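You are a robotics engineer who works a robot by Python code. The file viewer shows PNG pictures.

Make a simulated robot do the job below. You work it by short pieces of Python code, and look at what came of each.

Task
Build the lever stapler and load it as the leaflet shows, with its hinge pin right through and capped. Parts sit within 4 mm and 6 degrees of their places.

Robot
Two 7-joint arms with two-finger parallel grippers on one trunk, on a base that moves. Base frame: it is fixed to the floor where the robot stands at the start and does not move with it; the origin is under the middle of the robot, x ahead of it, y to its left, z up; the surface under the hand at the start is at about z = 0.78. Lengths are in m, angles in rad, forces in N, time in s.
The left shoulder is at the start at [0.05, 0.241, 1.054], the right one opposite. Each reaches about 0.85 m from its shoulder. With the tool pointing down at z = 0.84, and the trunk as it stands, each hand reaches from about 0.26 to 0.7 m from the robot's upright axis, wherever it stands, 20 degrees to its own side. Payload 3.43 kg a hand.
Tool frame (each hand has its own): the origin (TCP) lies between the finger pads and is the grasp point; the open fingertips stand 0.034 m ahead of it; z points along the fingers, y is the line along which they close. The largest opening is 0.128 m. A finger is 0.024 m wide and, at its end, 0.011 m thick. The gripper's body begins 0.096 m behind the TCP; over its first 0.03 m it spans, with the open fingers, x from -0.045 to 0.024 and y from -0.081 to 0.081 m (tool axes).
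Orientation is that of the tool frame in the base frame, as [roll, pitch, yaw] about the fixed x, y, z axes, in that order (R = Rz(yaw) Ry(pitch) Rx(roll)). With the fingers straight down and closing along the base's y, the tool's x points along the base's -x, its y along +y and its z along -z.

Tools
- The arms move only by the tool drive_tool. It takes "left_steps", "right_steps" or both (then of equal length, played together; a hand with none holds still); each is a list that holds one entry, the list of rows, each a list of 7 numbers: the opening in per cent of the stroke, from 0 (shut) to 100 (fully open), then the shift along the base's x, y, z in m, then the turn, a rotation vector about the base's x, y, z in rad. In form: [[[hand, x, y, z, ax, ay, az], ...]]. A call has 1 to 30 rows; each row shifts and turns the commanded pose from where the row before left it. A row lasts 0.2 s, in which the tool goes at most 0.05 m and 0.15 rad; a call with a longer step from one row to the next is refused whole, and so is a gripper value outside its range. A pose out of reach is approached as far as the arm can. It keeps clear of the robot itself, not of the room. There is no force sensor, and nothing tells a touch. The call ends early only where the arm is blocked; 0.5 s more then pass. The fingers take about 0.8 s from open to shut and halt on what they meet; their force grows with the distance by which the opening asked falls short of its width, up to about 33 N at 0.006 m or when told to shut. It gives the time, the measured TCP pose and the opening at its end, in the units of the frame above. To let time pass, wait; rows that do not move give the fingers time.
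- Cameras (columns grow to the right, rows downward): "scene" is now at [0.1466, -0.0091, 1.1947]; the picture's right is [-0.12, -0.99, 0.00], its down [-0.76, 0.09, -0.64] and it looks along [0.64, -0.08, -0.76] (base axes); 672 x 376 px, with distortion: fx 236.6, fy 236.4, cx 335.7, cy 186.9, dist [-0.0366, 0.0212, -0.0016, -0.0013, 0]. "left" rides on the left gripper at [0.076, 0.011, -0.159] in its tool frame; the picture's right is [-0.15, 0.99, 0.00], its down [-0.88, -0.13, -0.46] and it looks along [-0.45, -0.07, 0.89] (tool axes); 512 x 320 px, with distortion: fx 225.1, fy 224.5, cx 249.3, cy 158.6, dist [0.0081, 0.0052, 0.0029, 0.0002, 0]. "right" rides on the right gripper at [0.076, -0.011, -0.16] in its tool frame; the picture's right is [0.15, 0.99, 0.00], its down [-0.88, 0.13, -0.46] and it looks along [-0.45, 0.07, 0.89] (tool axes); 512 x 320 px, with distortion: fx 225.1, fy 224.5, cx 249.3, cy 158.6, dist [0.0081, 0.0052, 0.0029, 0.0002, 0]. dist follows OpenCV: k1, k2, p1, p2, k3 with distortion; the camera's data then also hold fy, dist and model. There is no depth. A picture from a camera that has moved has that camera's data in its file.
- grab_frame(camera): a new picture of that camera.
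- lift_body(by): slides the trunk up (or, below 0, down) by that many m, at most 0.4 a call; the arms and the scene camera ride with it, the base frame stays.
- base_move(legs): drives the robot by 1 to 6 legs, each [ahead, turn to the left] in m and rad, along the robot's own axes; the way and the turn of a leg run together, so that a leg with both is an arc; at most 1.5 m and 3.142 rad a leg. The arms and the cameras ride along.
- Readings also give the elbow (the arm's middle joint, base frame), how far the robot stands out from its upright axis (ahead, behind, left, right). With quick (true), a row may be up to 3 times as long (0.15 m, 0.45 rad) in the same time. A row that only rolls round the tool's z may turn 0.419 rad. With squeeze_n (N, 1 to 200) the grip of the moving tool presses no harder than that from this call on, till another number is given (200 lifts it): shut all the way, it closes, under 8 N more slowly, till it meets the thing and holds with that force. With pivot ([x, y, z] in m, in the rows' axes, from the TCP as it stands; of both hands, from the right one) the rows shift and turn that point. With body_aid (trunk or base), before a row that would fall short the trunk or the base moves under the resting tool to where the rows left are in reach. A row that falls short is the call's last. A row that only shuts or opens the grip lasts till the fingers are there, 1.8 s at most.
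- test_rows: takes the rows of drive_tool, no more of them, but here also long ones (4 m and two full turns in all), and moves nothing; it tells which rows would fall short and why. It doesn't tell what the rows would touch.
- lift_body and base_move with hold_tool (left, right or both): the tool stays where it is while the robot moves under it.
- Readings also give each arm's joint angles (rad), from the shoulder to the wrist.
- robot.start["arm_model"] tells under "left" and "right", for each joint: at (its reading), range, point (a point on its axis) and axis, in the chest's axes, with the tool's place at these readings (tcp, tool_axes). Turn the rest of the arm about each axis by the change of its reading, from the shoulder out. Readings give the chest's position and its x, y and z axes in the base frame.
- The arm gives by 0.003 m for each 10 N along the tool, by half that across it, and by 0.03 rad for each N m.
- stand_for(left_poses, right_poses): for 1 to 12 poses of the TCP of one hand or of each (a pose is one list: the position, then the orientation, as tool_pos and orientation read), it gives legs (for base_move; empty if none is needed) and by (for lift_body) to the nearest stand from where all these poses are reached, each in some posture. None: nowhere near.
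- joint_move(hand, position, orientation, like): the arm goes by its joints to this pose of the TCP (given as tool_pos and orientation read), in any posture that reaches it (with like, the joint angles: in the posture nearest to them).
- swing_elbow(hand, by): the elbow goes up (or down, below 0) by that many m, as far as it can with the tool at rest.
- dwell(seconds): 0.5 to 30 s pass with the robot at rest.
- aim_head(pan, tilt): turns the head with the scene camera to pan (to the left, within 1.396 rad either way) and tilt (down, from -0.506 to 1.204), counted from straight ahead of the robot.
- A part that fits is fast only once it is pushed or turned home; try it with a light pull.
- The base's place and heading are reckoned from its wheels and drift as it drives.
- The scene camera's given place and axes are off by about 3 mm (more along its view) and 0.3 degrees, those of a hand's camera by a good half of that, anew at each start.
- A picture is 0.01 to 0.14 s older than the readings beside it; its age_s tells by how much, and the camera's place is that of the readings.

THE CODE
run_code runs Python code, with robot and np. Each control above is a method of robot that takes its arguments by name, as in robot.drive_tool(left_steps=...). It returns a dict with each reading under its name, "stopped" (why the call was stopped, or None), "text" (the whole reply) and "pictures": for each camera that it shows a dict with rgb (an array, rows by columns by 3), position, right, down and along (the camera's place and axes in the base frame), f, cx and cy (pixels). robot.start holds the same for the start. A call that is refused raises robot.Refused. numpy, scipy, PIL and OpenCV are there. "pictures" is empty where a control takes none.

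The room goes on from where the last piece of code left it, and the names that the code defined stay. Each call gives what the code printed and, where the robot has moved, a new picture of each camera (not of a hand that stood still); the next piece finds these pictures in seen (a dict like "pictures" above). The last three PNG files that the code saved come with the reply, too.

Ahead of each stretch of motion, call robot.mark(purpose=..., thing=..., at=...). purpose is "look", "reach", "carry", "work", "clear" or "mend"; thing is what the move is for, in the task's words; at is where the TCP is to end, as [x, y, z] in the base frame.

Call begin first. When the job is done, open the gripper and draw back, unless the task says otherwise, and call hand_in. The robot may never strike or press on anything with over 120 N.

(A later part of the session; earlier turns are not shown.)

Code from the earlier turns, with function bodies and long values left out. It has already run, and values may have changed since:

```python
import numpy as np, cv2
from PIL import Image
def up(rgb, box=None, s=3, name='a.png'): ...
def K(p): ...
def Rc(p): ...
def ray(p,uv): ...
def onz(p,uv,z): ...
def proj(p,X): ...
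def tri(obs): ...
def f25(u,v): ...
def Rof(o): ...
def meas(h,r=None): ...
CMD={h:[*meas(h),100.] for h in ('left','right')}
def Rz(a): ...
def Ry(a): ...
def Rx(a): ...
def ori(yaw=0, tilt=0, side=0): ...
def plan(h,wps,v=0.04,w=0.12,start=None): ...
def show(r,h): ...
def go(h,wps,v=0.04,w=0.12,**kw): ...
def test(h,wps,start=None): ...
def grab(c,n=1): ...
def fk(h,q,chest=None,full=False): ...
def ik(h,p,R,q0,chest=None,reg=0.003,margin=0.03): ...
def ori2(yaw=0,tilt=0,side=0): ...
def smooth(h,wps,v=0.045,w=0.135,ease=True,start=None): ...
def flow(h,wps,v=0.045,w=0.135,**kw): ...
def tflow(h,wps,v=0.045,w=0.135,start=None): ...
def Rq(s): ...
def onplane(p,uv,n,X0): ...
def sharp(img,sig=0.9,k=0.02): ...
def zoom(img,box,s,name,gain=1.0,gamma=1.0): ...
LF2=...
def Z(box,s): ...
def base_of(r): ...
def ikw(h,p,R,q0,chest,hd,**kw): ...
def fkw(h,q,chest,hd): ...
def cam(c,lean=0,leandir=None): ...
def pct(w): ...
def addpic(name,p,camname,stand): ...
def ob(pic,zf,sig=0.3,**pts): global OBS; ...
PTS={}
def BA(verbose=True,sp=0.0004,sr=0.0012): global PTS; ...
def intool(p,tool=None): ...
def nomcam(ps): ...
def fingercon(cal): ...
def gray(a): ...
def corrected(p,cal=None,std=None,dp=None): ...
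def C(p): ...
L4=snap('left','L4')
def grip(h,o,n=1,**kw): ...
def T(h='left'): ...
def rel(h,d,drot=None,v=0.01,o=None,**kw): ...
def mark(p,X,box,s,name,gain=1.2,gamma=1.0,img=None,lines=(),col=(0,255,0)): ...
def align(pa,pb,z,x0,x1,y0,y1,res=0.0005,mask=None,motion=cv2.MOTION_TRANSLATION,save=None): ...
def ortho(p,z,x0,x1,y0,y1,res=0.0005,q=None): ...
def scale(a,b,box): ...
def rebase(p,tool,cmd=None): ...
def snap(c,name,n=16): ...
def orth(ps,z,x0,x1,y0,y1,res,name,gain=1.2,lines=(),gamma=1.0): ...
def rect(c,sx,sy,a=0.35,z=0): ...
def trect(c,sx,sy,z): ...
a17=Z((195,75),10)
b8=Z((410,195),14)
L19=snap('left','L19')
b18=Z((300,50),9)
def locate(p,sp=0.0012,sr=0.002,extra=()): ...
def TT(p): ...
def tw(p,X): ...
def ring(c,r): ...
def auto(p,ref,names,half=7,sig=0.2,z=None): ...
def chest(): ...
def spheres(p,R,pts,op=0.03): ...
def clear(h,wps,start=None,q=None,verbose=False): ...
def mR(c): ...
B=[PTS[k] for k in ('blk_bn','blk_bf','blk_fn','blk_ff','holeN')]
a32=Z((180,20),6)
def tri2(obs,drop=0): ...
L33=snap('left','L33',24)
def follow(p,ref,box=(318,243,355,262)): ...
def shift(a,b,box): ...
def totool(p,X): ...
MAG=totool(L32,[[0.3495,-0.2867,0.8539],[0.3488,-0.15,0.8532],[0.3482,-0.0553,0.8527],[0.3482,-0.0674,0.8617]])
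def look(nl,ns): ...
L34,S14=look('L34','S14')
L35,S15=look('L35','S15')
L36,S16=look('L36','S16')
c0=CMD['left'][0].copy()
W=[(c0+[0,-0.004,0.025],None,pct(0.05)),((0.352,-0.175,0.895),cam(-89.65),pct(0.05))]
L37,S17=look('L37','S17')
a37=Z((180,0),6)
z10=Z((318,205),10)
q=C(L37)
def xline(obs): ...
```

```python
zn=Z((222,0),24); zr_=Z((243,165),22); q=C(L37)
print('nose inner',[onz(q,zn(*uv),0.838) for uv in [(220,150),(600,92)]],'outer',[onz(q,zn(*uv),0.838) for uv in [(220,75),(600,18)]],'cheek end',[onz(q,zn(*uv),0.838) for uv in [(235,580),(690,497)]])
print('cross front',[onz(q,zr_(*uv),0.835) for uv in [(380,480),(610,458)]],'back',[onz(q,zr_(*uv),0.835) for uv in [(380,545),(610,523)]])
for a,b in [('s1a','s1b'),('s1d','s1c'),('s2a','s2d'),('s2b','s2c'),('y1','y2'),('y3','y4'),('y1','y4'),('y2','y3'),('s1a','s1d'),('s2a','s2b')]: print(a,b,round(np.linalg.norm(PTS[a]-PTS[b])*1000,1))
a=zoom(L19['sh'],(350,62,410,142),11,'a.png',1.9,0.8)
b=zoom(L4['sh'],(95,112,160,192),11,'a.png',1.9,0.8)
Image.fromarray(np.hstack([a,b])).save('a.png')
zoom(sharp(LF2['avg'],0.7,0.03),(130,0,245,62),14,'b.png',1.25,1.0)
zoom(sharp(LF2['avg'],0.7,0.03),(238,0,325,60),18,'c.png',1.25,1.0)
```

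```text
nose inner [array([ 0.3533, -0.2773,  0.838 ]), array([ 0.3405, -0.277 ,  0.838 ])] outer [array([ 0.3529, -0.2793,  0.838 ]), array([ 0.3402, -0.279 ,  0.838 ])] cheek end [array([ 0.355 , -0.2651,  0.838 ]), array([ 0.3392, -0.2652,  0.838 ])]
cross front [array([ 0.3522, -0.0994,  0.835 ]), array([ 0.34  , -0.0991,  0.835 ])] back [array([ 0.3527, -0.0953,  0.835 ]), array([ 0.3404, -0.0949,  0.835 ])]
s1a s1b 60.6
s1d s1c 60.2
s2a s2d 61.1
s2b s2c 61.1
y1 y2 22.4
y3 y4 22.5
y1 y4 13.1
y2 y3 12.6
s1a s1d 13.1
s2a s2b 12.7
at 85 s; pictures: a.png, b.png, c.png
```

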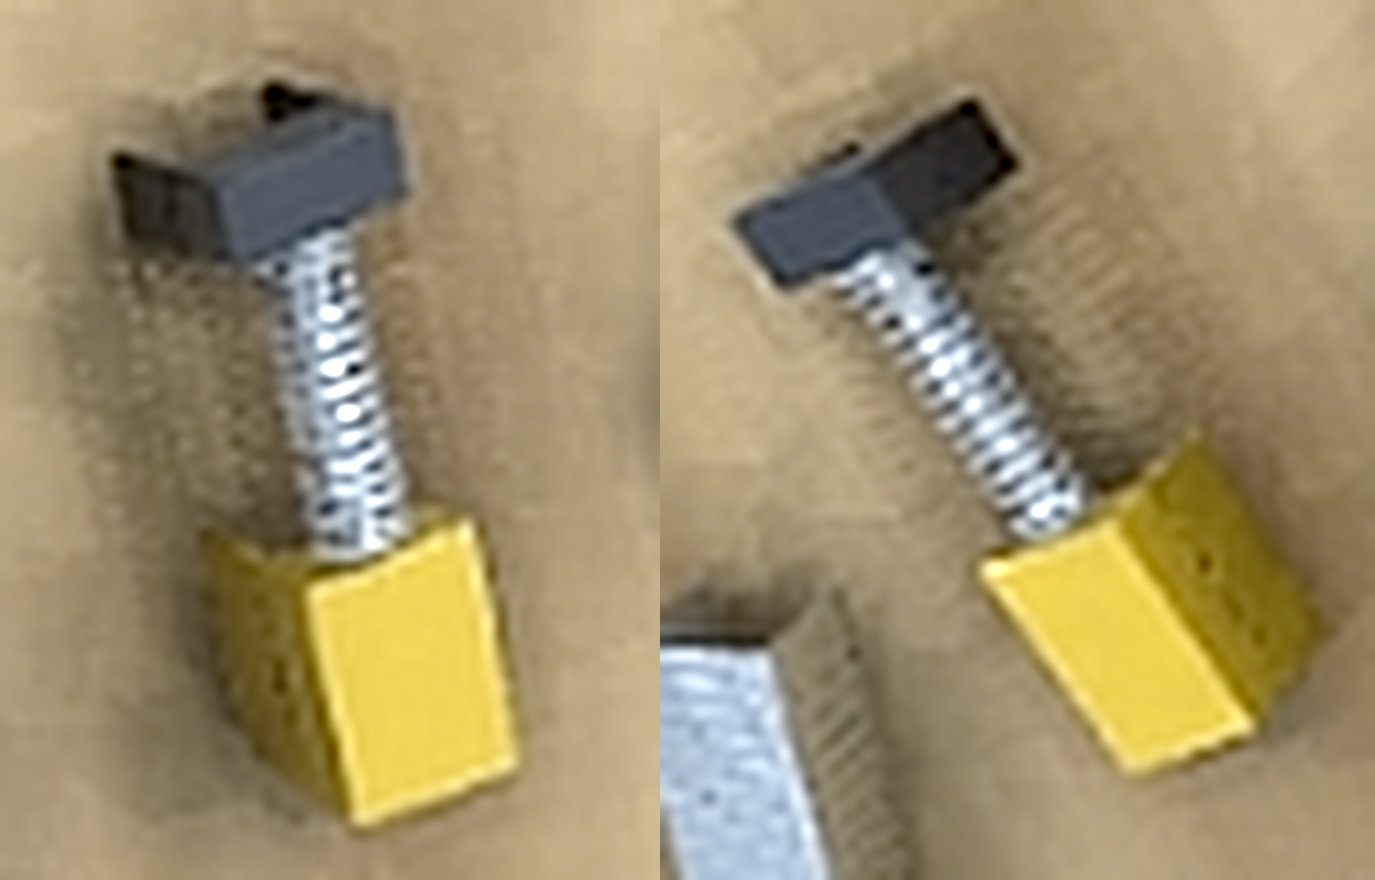

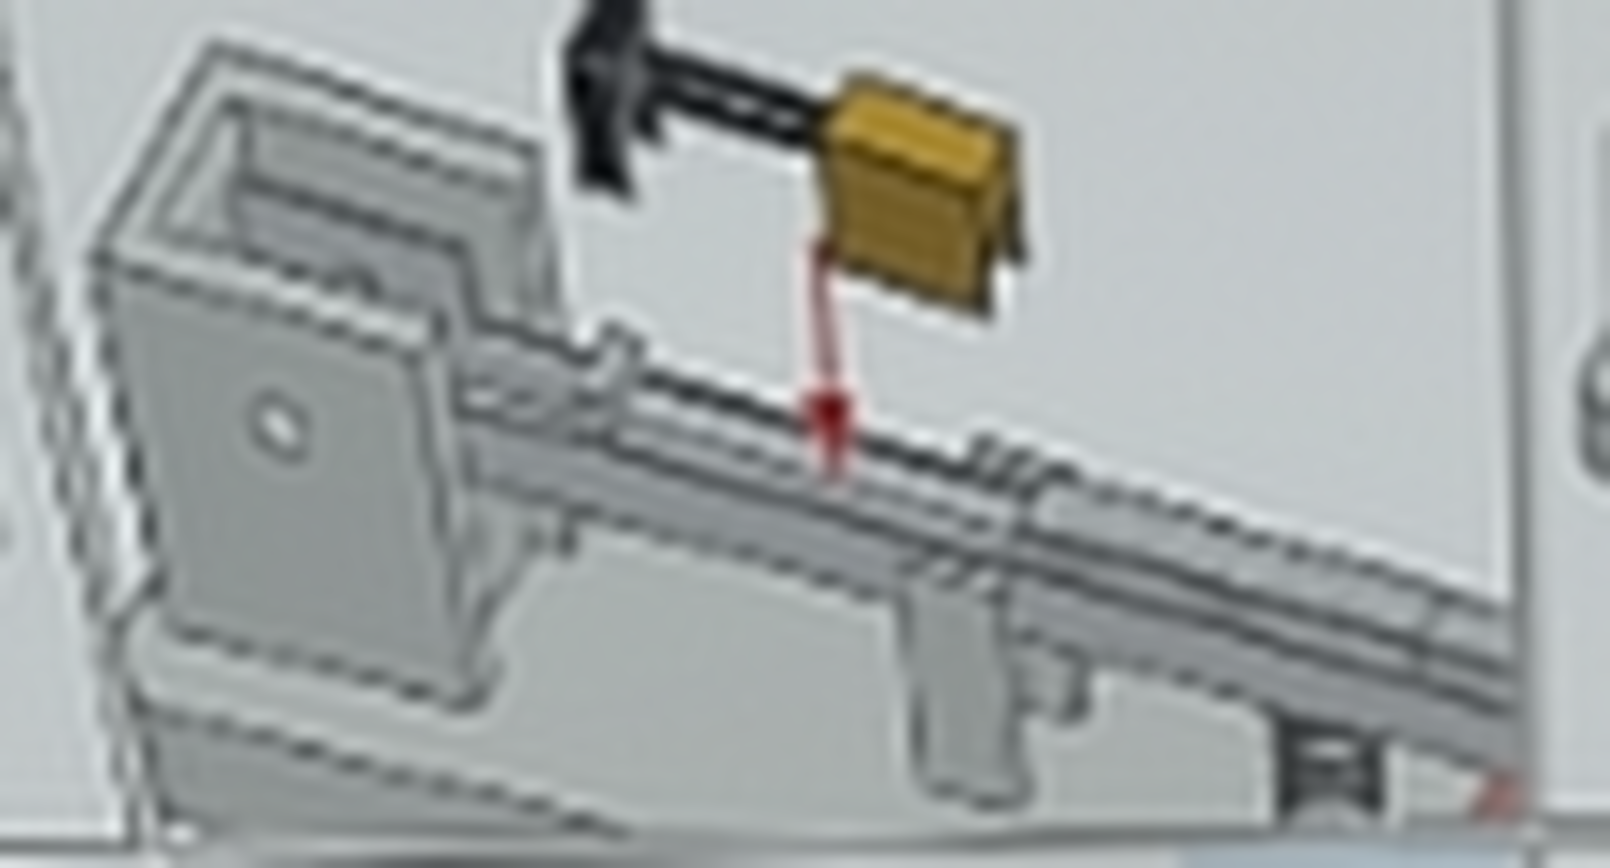

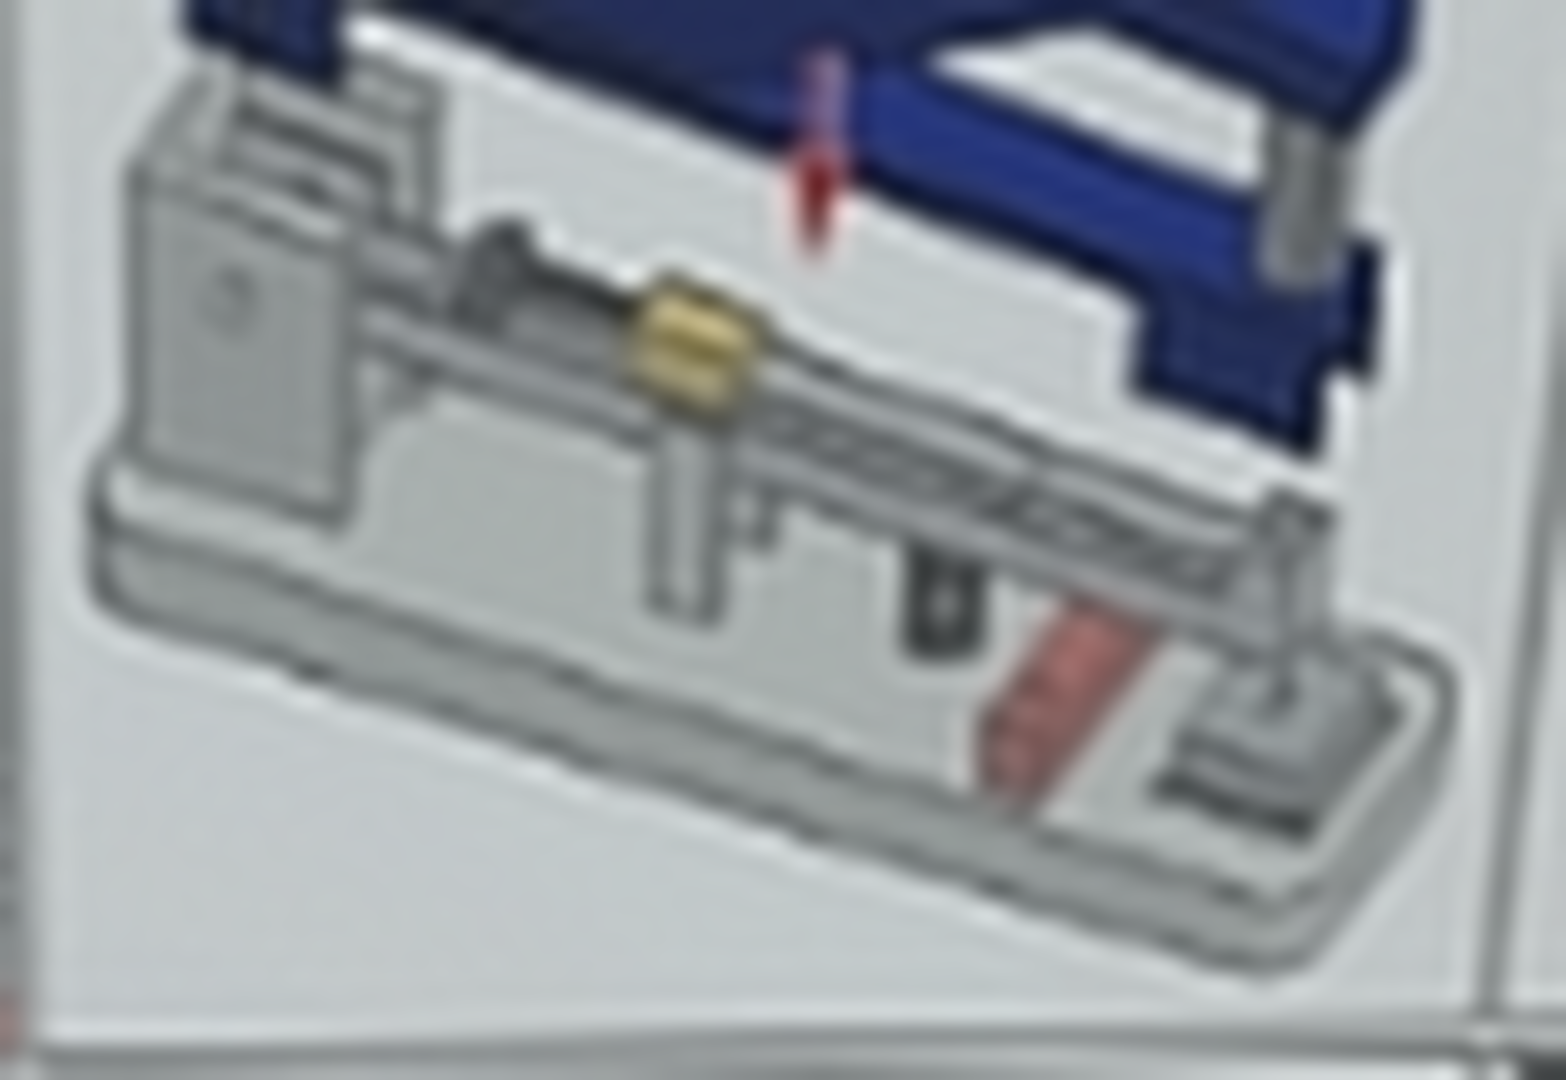

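```python
zA=Z((350,62),11); zB=Z((95,112),11)
ob('L19',zA,k1=(385,102),k2=(208,180),k3=(235,265),k4=(412,192),y1=(520,765),y2=(475,517),y3=(303,587),y4=(358,830),kf=(110,155),sig=0.3)
ob('L4',zB,k1=(870-660,168),k2=(728-660,218),k3=(783-660,293),k4=(915-660,238),y1=(1255-660,728),y2=(1118-660,520),y3=(978-660,565),y4=(1130-660,778),kn=(970-660,93),sig=0.3)
ob('L18',b18,k1=(528,130),k2=(415,183),k3=(440,252),k4=(552,193),kf=(360,175),sig=0.4)
BA(verbose=['k1','k2','k3','k4','kf','y1','y2','y3','y4','s1a','s1b','s1c','s1d','s2a','s2b','s2c','s2d','post','rF','rN','blk_bn','blk_bf','blk_fn','blk_ff','holeN'],sp=0.001,sr=0.002)
f_=(PTS['y1']+PTS['y4'])/2; b_=(PTS['k1']+PTS['k2'])/2; print('pusher length',np.linalg.norm((f_-b_)[:2]),np.degrees(np.arctan2(*(f_-b_)[1::-1])))
s1=np.mean([PTS[k] for k in ('s1a','s1b','s1c','s1d')],0); d=PTS['s1a']+PTS['s1d']-PTS['s1b']-PTS['s1c']; az1=np.degrees(np.arctan2(d[1],d[0])); print(s1,az1)
W=[((0.38,-0.07,0.915),cam(-95),pct(0.03)),((0.49,0.09,0.895),cam(az1-180),pct(0.03)),((s1[0],s1[1],0.86),cam(az1-180),pct(0.03))]
t=tflow('left',W)
if 'every row' in t['text']:
    robot.mark(purpose="reach", thing="staple strip", at=[float(s1[0]),float(s1[1]),0.828])
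    r=flow('left',W)
    L38=snap('left','L38')
    mark(L38,[PTS[k] for k in ('s1a','s1b','s1c','s1d','cap')],(180,60,330,200),8,'a.png',1.3,0.9)
```

```text
left [-0.86  1.57 -1.31] [-0.22 -0.11  0.12] sd [0.46 0.59 0.84] [0.12 0.09 0.08]
right [-1.13 -0.93  2.02] [ 0.02 -0.06  0.03] sd [1.21 1.19 1.68] [0.15 0.15 0.14]
scene [ 5.97 -0.53  2.81] [-0.01 -0.11  0.07] sd [1.24 1.3  1.13] [0.15 0.14 0.12]
stands {0: array([-0.0004,  0.    , -0.0003]), 1: array([0., 0., 0.])}
L1 rms 0.22 worst post [-0.02  0.8 ] dp [ 0.12 -0.03  0.07] [ 0.05 -0.05 -0.02]
L11 rms 0.22 worst s2a [ 0.15 -0.49] dp [ 0.21  0.23 -0.4 ] [-0.01  0.   -0.14]
L17 rms 0.21 worst post [-0.32 -0.25] dp [-0.05 -0.2  -0.28] [-0.01 -0.   -0.  ]
L18 rms 0.25 worst k1 [0.57 0.39] dp [-0.58  1.17  0.66] [-0. -0.  0.]
L19 rms 0.12 worst k3 [0.1  0.22] dp [-0.02 -0.12 -0.88] [ 0.   -0.03  0.04]
L2 rms 0.3 worst an2 [0.02 0.92] dp [-0.46  0.41 -0.47] [-0.04 -0.   -0.02]
L21 rms 0.19 worst post [0.19 0.25] dp [-1.67 -0.16  0.89] [-0.01  0.02  0.02]
L22 rms 0.02 worst rN [-0.01  0.03] dp [0.46 0.38 0.06] [ 0. -0. -0.]
L23 rms 0.06 worst rN [0.06 0.06] dp [0.1  0.01 0.31] [-0.    0.   -0.02]
L25 rms 0.06 worst rN [-0.01  0.09] dp [0.25 0.43 0.02] [ 0.    0.   -0.02]
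L26 rms 0.04 worst rF [0.04 0.05] dp [-0.27  0.63 -0.03] [0.01 0.   0.01]
L27 rms 0.04 worst rF [-0.05  0.04] dp [0.23 0.76 0.52] [ 0.   -0.    0.01]
L3 rms 0.21 worst y2 [0.56 0.71] dp [ 0.69 -0.64 -0.13] [0.06 0.01 0.03]
L32 rms 0.06 worst rF [-0.08  0.04] dp [ 0.37 -0.46 -0.06] [-0.01 -0.01  0.01]
L33 rms 0.08 worst rN [-0.15 -0.01] dp [ 1.48 -0.09 -0.45] [-0.   -0.02  0.01]
L34 rms 0.09 worst rN [-0.06 -0.12] dp [ 0.25  0.08 -0.16] [ 0.   -0.02  0.03]
L35 rms 0.06 worst rF [ 0.08 -0.05] dp [-0.49 -0.19 -0.79] [-0.    0.01 -0.01]
L36 rms 0.06 worst rF [ 0.02 -0.08] dp [-0.48  0.02 -0.15] [ 0.    0.02 -0.02]
L37 rms 0.13 worst rN [0.18 0.05] dp [-0.24 -0.56  0.4 ] [-0.02  0.01 -0.02]
L4 rms 0.16 worst k1 [-0.09 -0.46] dp [-0.14 -0.16 -0.08] [-0.03  0.02  0.03]
L5 rms 0.17 worst blk_fn [ 0.38 -0.12] dp [ 0.19 -0.35  0.61] [ 0.05 -0.01 -0.01]
L6 rms 0.11 worst blk_fn [-0.24 -0.03] dp [-0.17 -0.5   0.75] [-0.03  0.01 -0.01]
R0 rms 0.25 worst blk_bf [-0.51 -0.28] dp [-0.03 -0.2  -0.08] [-0.02  0.   -0.01]
R1 rms 0.32 worst post [ 0.64 -0.06] dp [ 0.06  0.18 -0.22] [-0.01  0.   -0.01]
S11 rms 0.09 worst blk_bf [0.16 0.05] dp [ 0.34 -0.13 -0.29] [ 0.01  0.01 -0.04]
S12 rms 0.09 worst blk_bf [0.17 0.1 ] dp [ 0.33 -0.18 -0.55] [ 0.01  0.   -0.02]
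S2 rms 0.2 worst pegN [0.44 0.1 ] dp [-0.17  0.05  0.66] [0.03 0.01 0.03]
S3 rms 0.26 worst an1 [-0.74  0.17] dp [-0.43 -0.11  0.3 ] [-0.01 -0.02  0.  ]
S5 rms 0.21 worst blk_fn [-0.15  0.41] dp [-0.03 -0.06 -0.08] [-0.02 -0.01  0.03]
S8 rms 0.11 worst rF [0.05 0.16] dp [ 0.01 -0.02 -0.09] [ 0.    0.01 -0.  ]
post [ 346.6 -199.2  810.7] [0.4 0.4 0.9]
blk_bn [324.  -41.6 846.4] [0.4 0.5 0.9]
blk_bf [366.7 -41.2 846. ] [0.4 0.5 0.9]
blk_fn [324.5 -81.6 846.6] [0.4 0.5 0.9]
blk_ff [367.  -81.3 846.8] [0.4 0.5 0.9]
holeN [322.8 -61.2 834.1] [0.6 0.6 1.3]
y1 [609.1 215.6 803.7] [0.6 0.6 1.2]
y2 [612.7 194.  803.5] [0.5 0.6 1.1]
y3 [625.4 196.1 803.6] [0.5 0.6 1.1]
y4 [621.6 218.2 803.6] [0.6 0.6 1.2]
s1a [514.9 148.1 800.1] [0.6 0.6 1.7]
s1b [492.2  91.9 798.6] [0.6 0.5 1.6]
s1c [504.2  87.4 798.5] [0.6 0.5 1.6]
s1d [527.  143.1 800. ] [0.6 0.6 1.8]
s2a [650.3 202.4 799.2] [0.6 0.6 1.2]
s2b [662.6 199.2 799.5] [0.6 0.6 1.2]
s2c [677.8 258.3 799.7] [0.7 0.8 1.3]
s2d [665.6 261.6 799.9] [0.6 0.8 1.3]
rF [ 368.9 -229.9  810.3] [0.4 0.4 0.9]
rN [ 325.  -230.2  810.2] [0.4 0.4 0.9]
k1 [619.  161.8 802.4] [0.6 0.6 1.2]
k2 [631.3 163.7 802.9] [0.6 0.6 1.1]
k3 [629.8 170.3 803.5] [0.6 0.6 1.2]
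k4 [617.6 168.1 803.5] [0.6 0.6 1.1]
kf [631.5 163.9 787.2] [2.5 1.5 6.3]
pusher length 0.055038869142181805 100.21827899575989
[0.5096 0.1176 0.7993] 67.90090984462967
9 rows
every row is in reach
left t 87.4 pos [0.5113 0.1182 0.8584] err(mm) [ 1.7  0.6 -1.6] rot err(deg) [-0.07  0.13  0.2 ] open 0.03 stopped None
  joints [1.957, 1.492, -1.834, 2.161, -1.475, 1.655, -0.689] elbow [0.4019, 0.396, 1.0675] chest [0.0196, -0.0057, 1.0557]
at 87 s; pictures: scene, left, a.png
```

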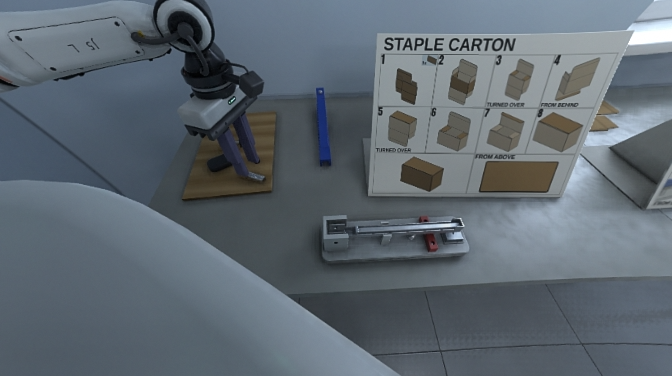

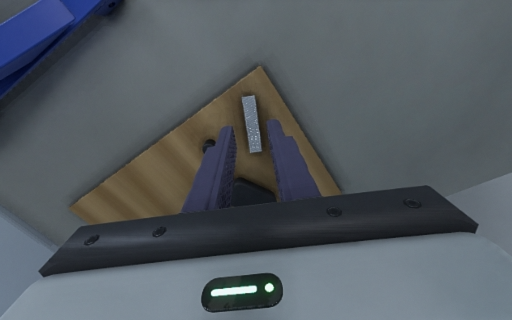

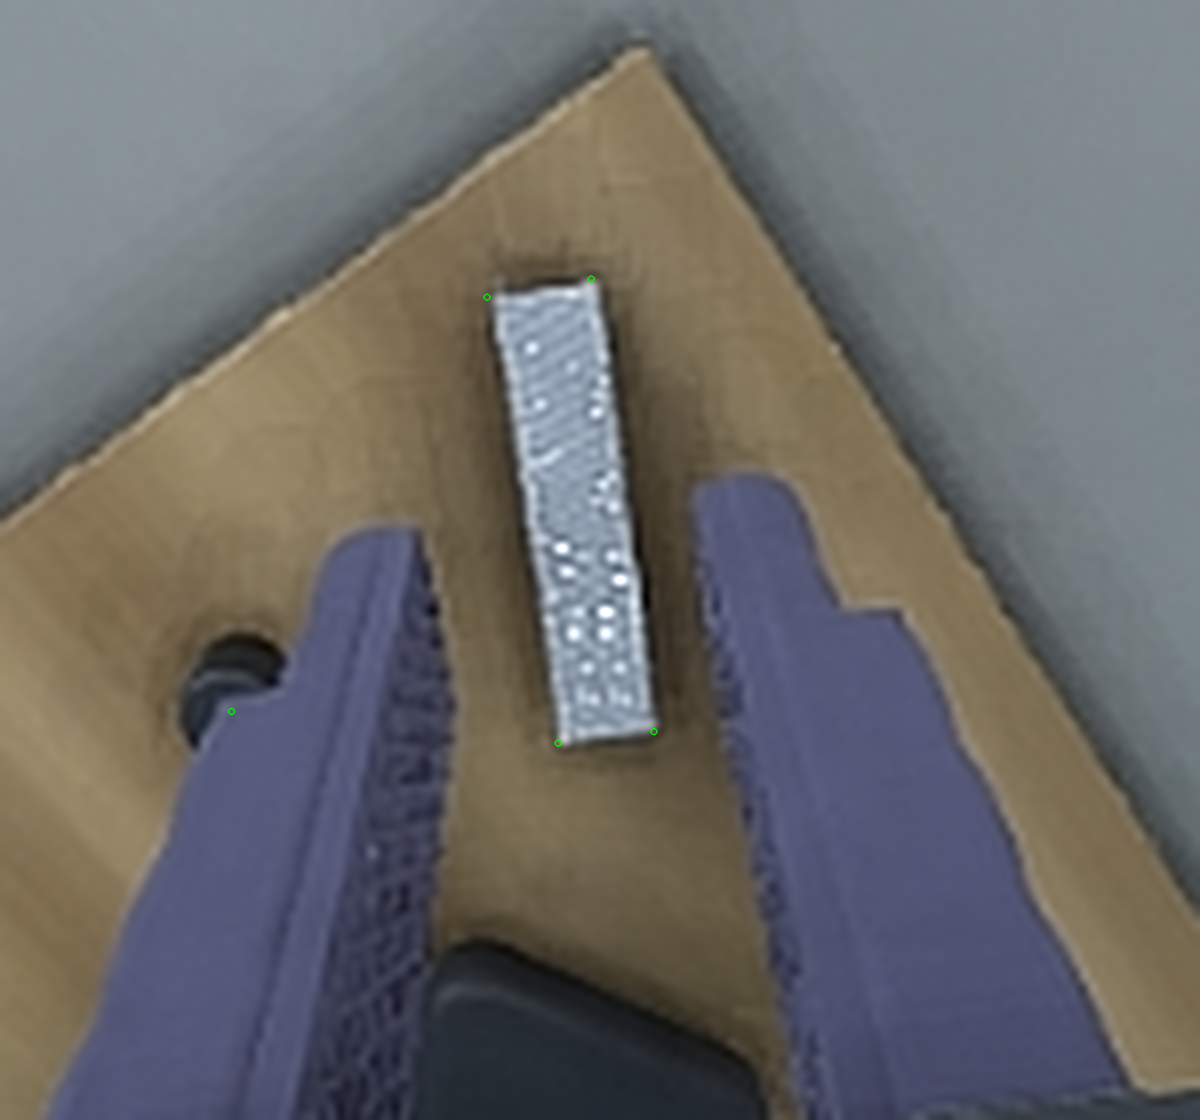

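```python
a38=Z((180,60),8)
ob('L38',a38,s1c=(493,298),s1b=(598,282),s1a=(656,730),s1d=(561,746),b_nr=(645,48),sig=0.3); locate(L38)
print('cap top', proj(C(L38),PTS['cap']))
tt=TT(L38)[0]; off=CMD['left'][0]-tt
r=go('left',[(np.array([s1[0],s1[1],0.8295])+off*[0.7,0.7,0.6],None,pct(0.026),0.008)])
L39=snap('left','L39')
mark(L39,[PTS[k] for k in ('s1a','s1b','s1c','s1d','cap')],(180,70,330,200),8,'a.png',1.3,0.9)
```

```text
L38 dp [ 0.49 -0.46 -0.13] [ 0.   -0.01  0.06] res [[-0.09, 0.0], [-0.18, -0.26], [0.27, 0.32], [0.17, -0.26], [-0.16, 0.19]]
  true TCP [0.5111 0.1174 0.8587] cmd [0.5096 0.1176 0.86  ] t2 [0.511  0.1172 0.8583]
cap top [[209.0162 148.5491]]
left t 88.7 pos [0.5099 0.1187 0.8279] err(mm) [ 1.4  1.  -2.4] rot err(deg) [-0.03  0.23  0.14] open 0.026 stopped None
  joints [1.892, 1.499, -1.868, 2.175, -1.538, 1.578, -0.688] elbow [0.399, 0.3974, 1.0665] chest [0.0197, -0.0057, 1.0556]
at 89 s; pictures: scene, left, a.png
```

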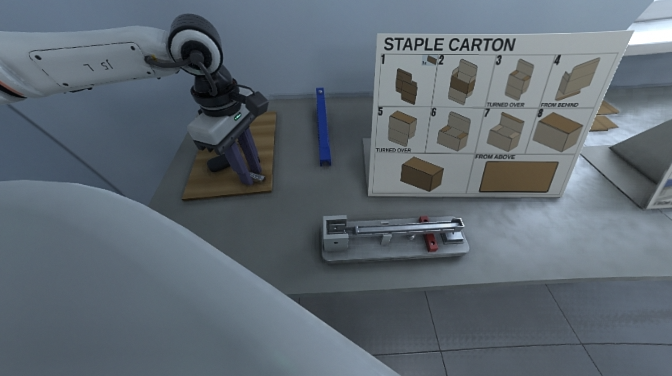

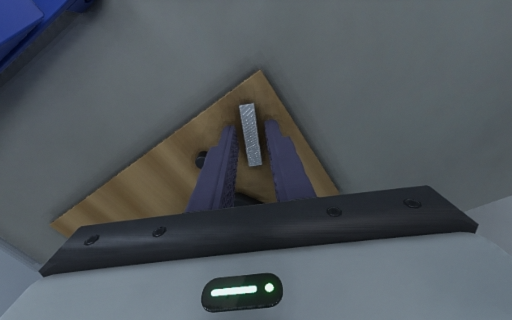

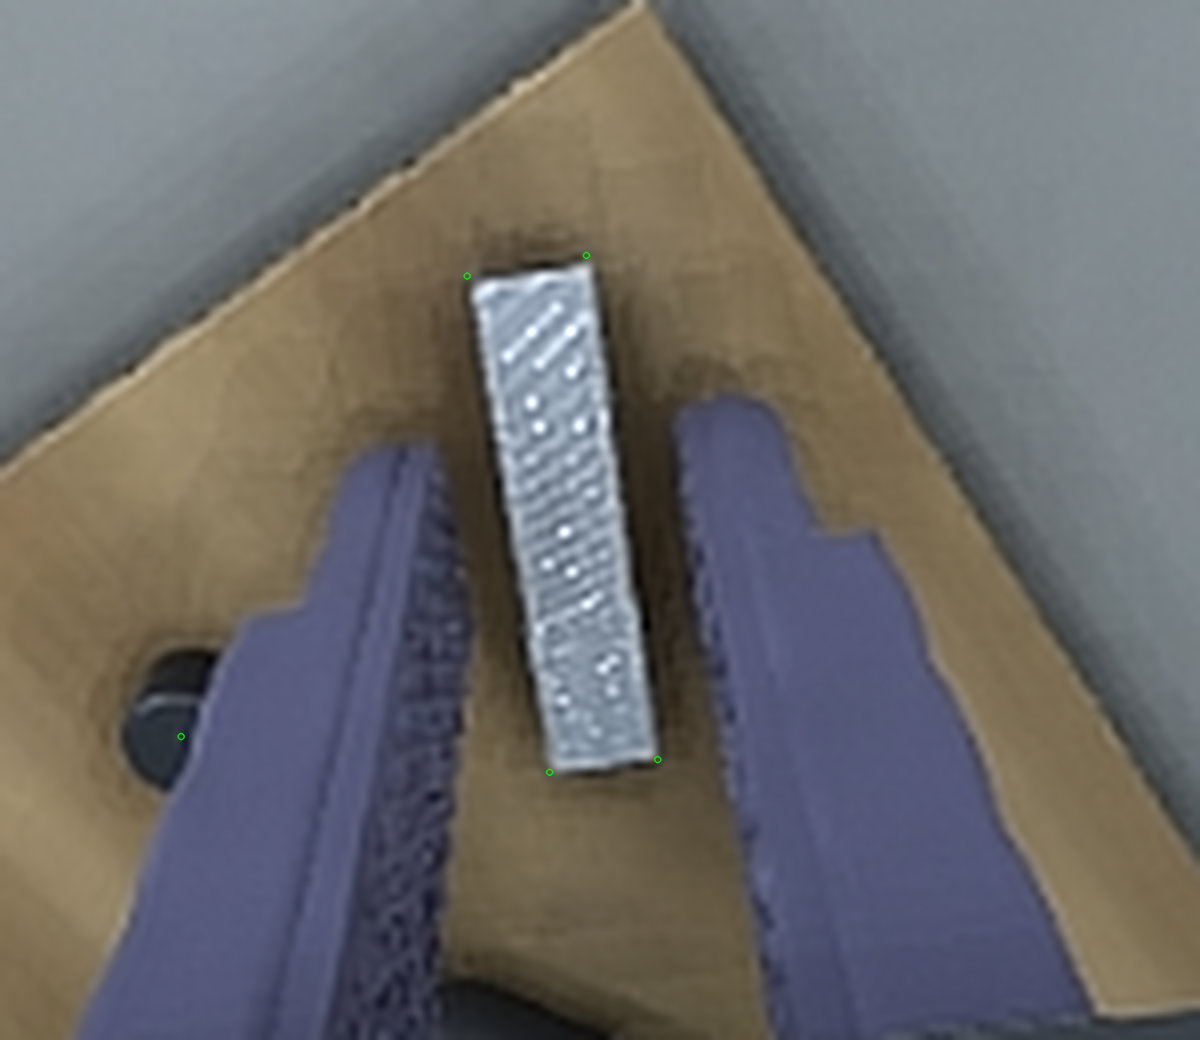

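```python
a39=Z((180,70),8)
ob('L39',a39,s1c=(472,284),s1b=(590,263),s1a=(658,760),s1d=(552,773),b_nr=(641,0),sig=0.3); locate(L39)
r=grip('left',0,squeeze_n=12)
L40=snap('left','L40')
zoom(L40['sh'],(220,92,285,177),12,'b.png',1.2,1.0)
W=[((0.509,0.115,0.875),None,0),((0.43,0.0,0.915),cam(-100),0),((0.355,-0.14,0.91),cam(-89.65),0),((0.3466,-0.225,0.892),cam(-89.65),0),((0.3466,-0.243,0.885),cam(-89.65),0)]
t=tflow('left',W)
if 'every row' in t['text'] and 0.009<r['left_opening']<0.015:
    robot.mark(purpose="carry", thing="staple strip", at=[0.3466,-0.246,0.866])
    r=flow('left',W)
    L41=snap('left','L41',24)
    mark(L41,[PTS[k] for k in ('rN','rF')],(195,60,315,190),9,'a.png',1.1,1.0)
```

```text
L39 dp [-0.23 -1.08  1.32] [ 0.01 -0.    0.01] res [[-0.17, -0.21], [-0.13, -0.12], [0.16, 0.18], [0.01, 0.12], [0.14, 0.05]]
  true TCP [0.5097 0.1176 0.8292] cmd [0.5085 0.1177 0.8303] t2 [0.5105 0.1174 0.8283]
left t 90.3 pos [0.5096 0.1188 0.828 ] err(mm) [ 1.1  1.1 -2.3] rot err(deg) [-0.03  0.23  0.2 ] open 0.0126 stopped None
  joints [1.89, 1.501, -1.868, 2.176, -1.538, 1.578, -0.686] elbow [0.4035, 0.3991, 1.0628] chest [0.0197, -0.0057, 1.0556]
12 rows
every row is in reach
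left t 93.3 pos [ 0.3459 -0.2415  0.8846] err(mm) [-0.7  1.5 -0.4] rot err(deg) [ 0.11 -0.02 -0.02] open 0.0126 stopped None
  joints [1.951, 0.178, -1.784, 1.662, -1.206, 1.408, 0.442] elbow [0.4535, 0.0345, 1.1654] chest [0.019, -0.0052, 1.0521]
at 93 s; pictures: scene, left, b.png, a.png
```

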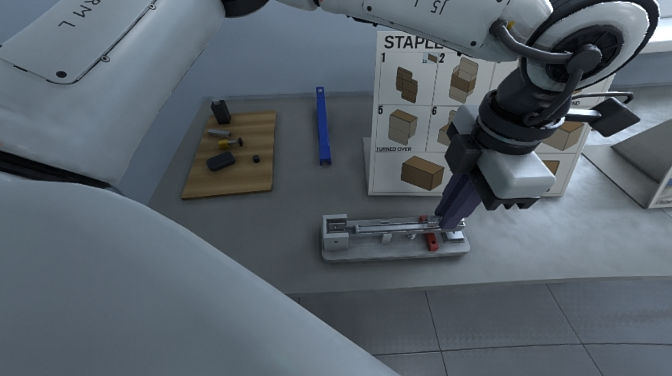

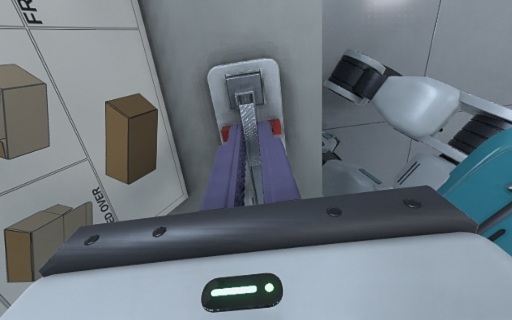

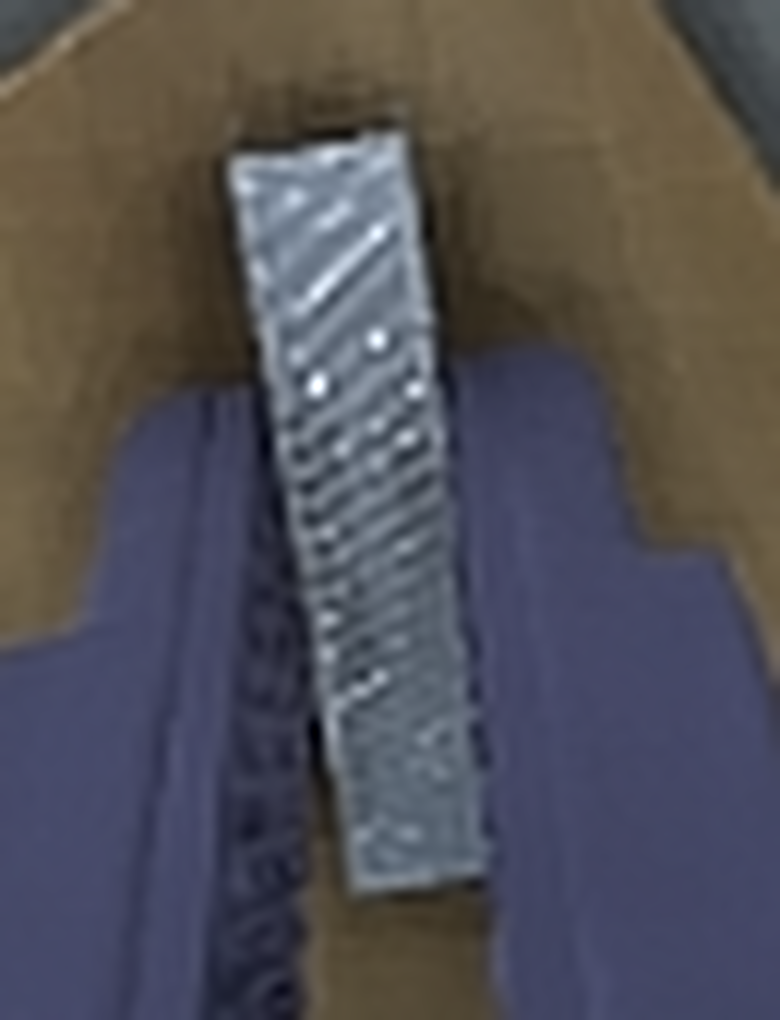

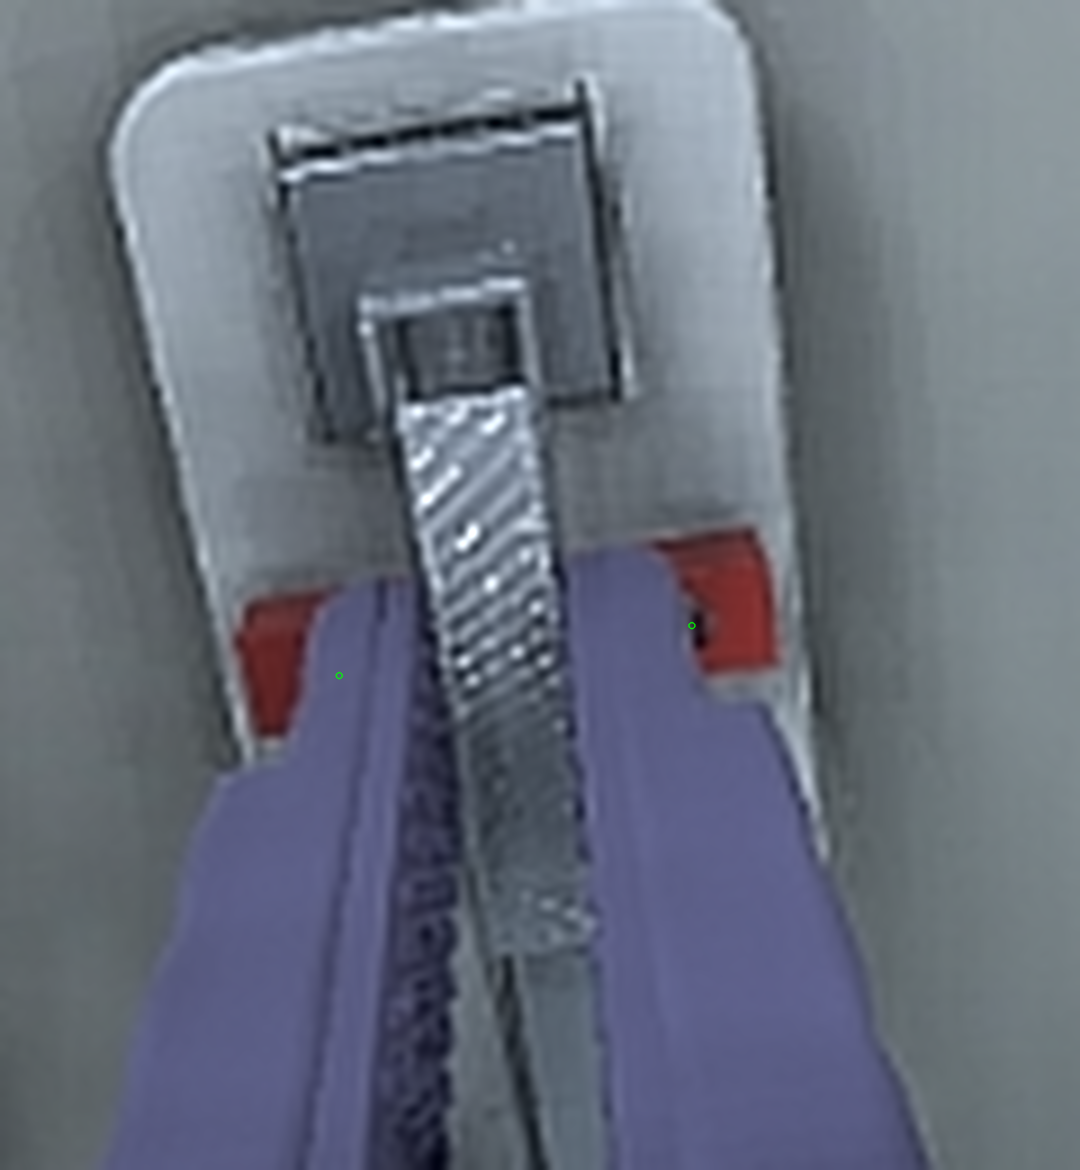

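```python
z40=Z((220,92),12); a41=Z((195,60),9)
def intoolrect(uvs,z):
    Pn=np.array([onz(T(),uv,z) for uv in uvs]); return Pn
S1t=intoolrect([z40(228,153),z40(407,128),z40(492,875),z40(351,893)],0.8292-0.7993); print(S1t,S1t.mean(0))
ob('L37',zn,nL=(138,100),nR=(640,15),sig=0.25)
ob('L41',a41,nL=(358,297),nR=(528,275),aL=(280,175),aR=(582,127),aL2=(327,440),aR2=(612,397),sig=0.25)
ob('L36',a32,nL=(272,319),nR=(430,298),sig=0.35)
ob('L17',a17,aL=(365,385),aR=(703,333),aL2=(416,650),aR2=(738,608),sig=0.3)
ob('L32',a32,aL=(223,48),aR=(468,10),sig=0.3)
ob('L35',a32,aL=(183,109),aR=(462,62),sig=0.3)
ob('S8',b8,aL2=(445,400),aR2=(520,634),aL=(660,388),sig=0.4)
BA(verbose=False,sp=0.001,sr=0.002)
print({k:PTS[k] for k in ('nL','nR','aL','aR','aL2','aR2','rF','rN')},L41['dp'],TT(L41)[0])
S1t=intoolrect([z40(228,153),z40(407,128),z40(492,875),z40(351,893)],0.8292-0.7993)
print(tw(L41,S1t))
def cl(y): return 0.3455+0.0063*(-(y+0.06))
orth([L37],0.831,0.330,0.362,-0.29,-0.09,0.00012,'c.png',1.2,[[(cl(y),y) for y in (-0.09,-0.29)]])
```

```text
[[ 0.0307 -0.0061  0.0299]
 [ 0.0306  0.0067  0.0299]
 [-0.0302  0.0051  0.0299]
 [-0.0302 -0.0064  0.0299]] [ 0.0002 -0.0002  0.0299]
{'nL': array([ 0.3553, -0.2796,  0.8387]), 'nR': array([ 0.3382, -0.2794,  0.8391]), 'aL': array([ 0.3644, -0.2885,  0.8066]), 'aR': array([ 0.3306, -0.2887,  0.8072]), 'aL2': array([ 0.3645, -0.2586,  0.8071]), 'aR2': array([ 0.3303, -0.2584,  0.8064]), 'rF': array([ 0.369 , -0.2298,  0.8101]), 'rN': array([ 0.325 , -0.2301,  0.81  ])} [-0.0007  0.0005 -0.0006 -0.0008  0.0006 -0.0001] [ 0.3457 -0.2418  0.8839]
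[[ 0.352  -0.2724  0.854 ]
 [ 0.3392 -0.2724  0.854 ]
 [ 0.3404 -0.2115  0.854 ]
 [ 0.352  -0.2115  0.854 ]]
at 93 s; pictures: c.png
```

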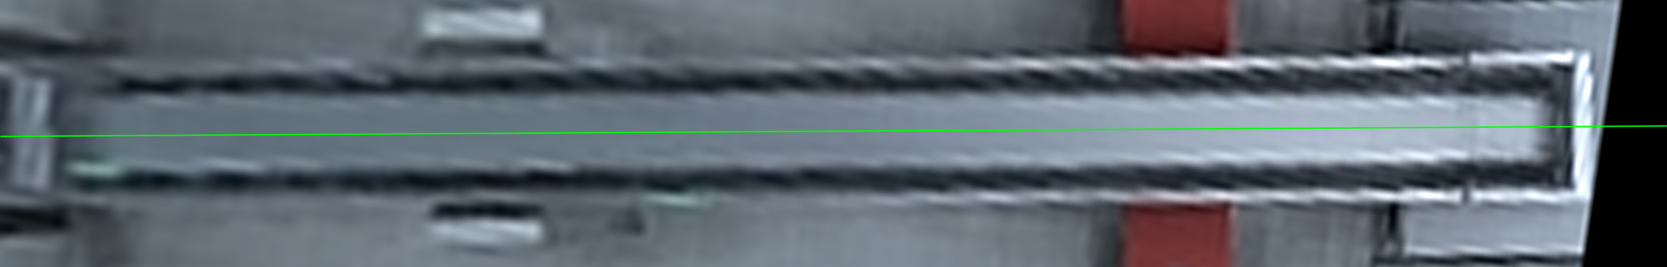

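```python
r=rel('left',[0.0009,-0.0034,0.0002],v=0.002)
def fix(name,ref,names=('nL','nR','aL','aR'),half=4,n=24):
    L=snap('left',name,n); auto(L,ref,names,half=half); locate(L); return L
L42=fix('L42',L41)
print(tw(L42,S1t))
mark(L42,[PTS[k] for k in ('nL','nR','aL','aR')],(215,68,280,128),18,'a.png',1.1,1.0)
```

```text
left t 94.1 pos [ 0.3486 -0.2468  0.8841] err(mm) [ 1.1 -0.4 -1.1] rot err(deg) [ 0.11 -0.02 -0.02] open 0.0126 stopped None
  joints [1.948, 0.169, -1.784, 1.641, -1.206, 1.41, 0.431] elbow [0.4574, 0.0329, 1.1608] chest [0.019, -0.0052, 1.0521]
L42 dp [-0.47  0.29  0.39] [0.01 0.   0.01] res [[0.13, 0.13], [-0.14, -0.19], [-0.16, 0.04], [0.18, 0.03]]
  true TCP [ 0.3477 -0.2463  0.8847] cmd [ 0.3475 -0.2464  0.8852] t2 [ 0.3476 -0.247   0.8852]
[[ 0.354  -0.2769  0.8548]
 [ 0.3412 -0.2769  0.8548]
 [ 0.3425 -0.216   0.8548]
 [ 0.354  -0.216   0.8548]]
at 94 s; pictures: scene, left, a.png
```

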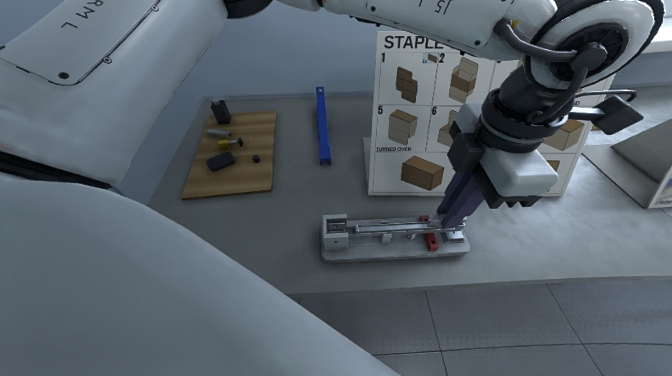

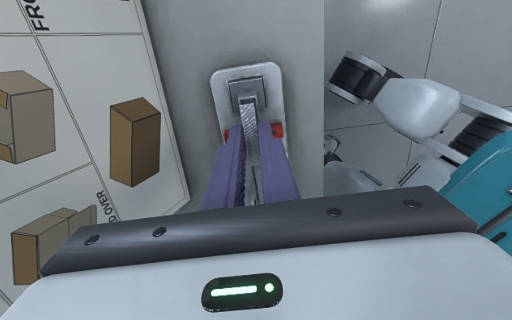

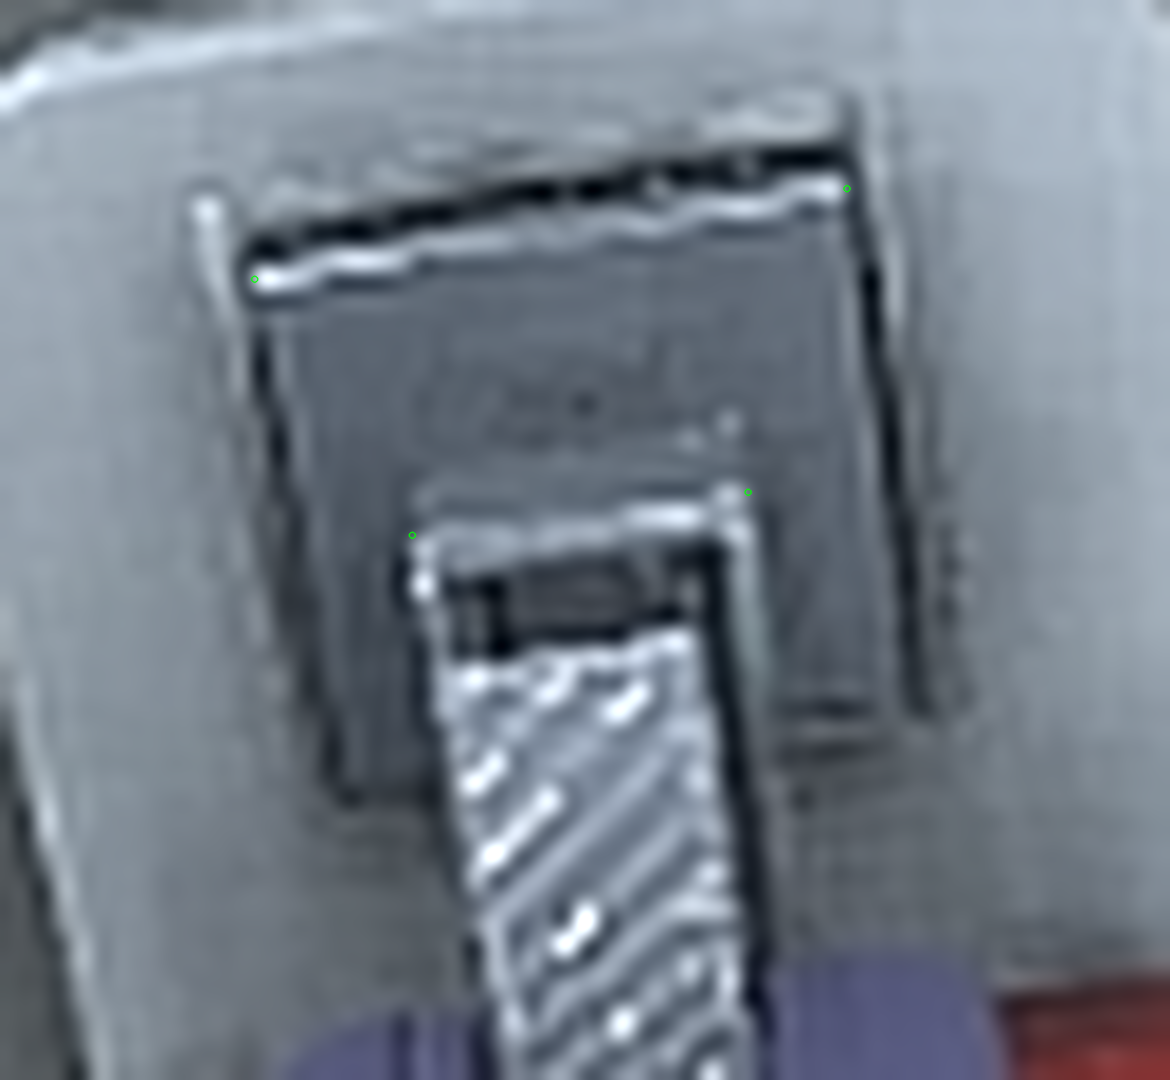

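```python
c0=CMD['left'][0].copy()
r=go('left',[(c0+[-0.0007,0.0008,-0.0005],None,0),(c0+[-0.0007,0.0008,-0.0065],None,0,0.002)])
L43=fix('L43',L41)
print(tw(L43,S1t))
mark(L43,[PTS[k] for k in ('nL','nR','aL','aR')],(215,68,280,128),18,'a.png',1.1,1.0)
```

```text
left t 95.3 pos [ 0.3474 -0.2441  0.8768] err(mm) [ 0.6  1.5 -1.9] rot err(deg) [ 0.12 -0.09 -0.02] open 0.0126 stopped None
  joints [1.937, 0.173, -1.792, 1.656, -1.22, 1.396, 0.44] elbow [0.4545, 0.033, 1.1569] chest [0.019, -0.0051, 1.0521]
aL cc 0.8063508658199066
L43 dp [-0.33  0.51  0.16] [ 0.01 -0.03  0.01] res [[0.17, -0.01], [-0.03, -0.05], [-0.18, 0.05], [0.04, 0.04]]
  true TCP [ 0.3469 -0.2443  0.8776] cmd [ 0.3468 -0.2456  0.8787] t2 [ 0.3466 -0.2438  0.878 ]
[[ 0.3532 -0.275   0.8477]
 [ 0.3404 -0.2749  0.8476]
 [ 0.3417 -0.214   0.8477]
 [ 0.3533 -0.214   0.8477]]
at 95 s; pictures: scene, left, a.png
```

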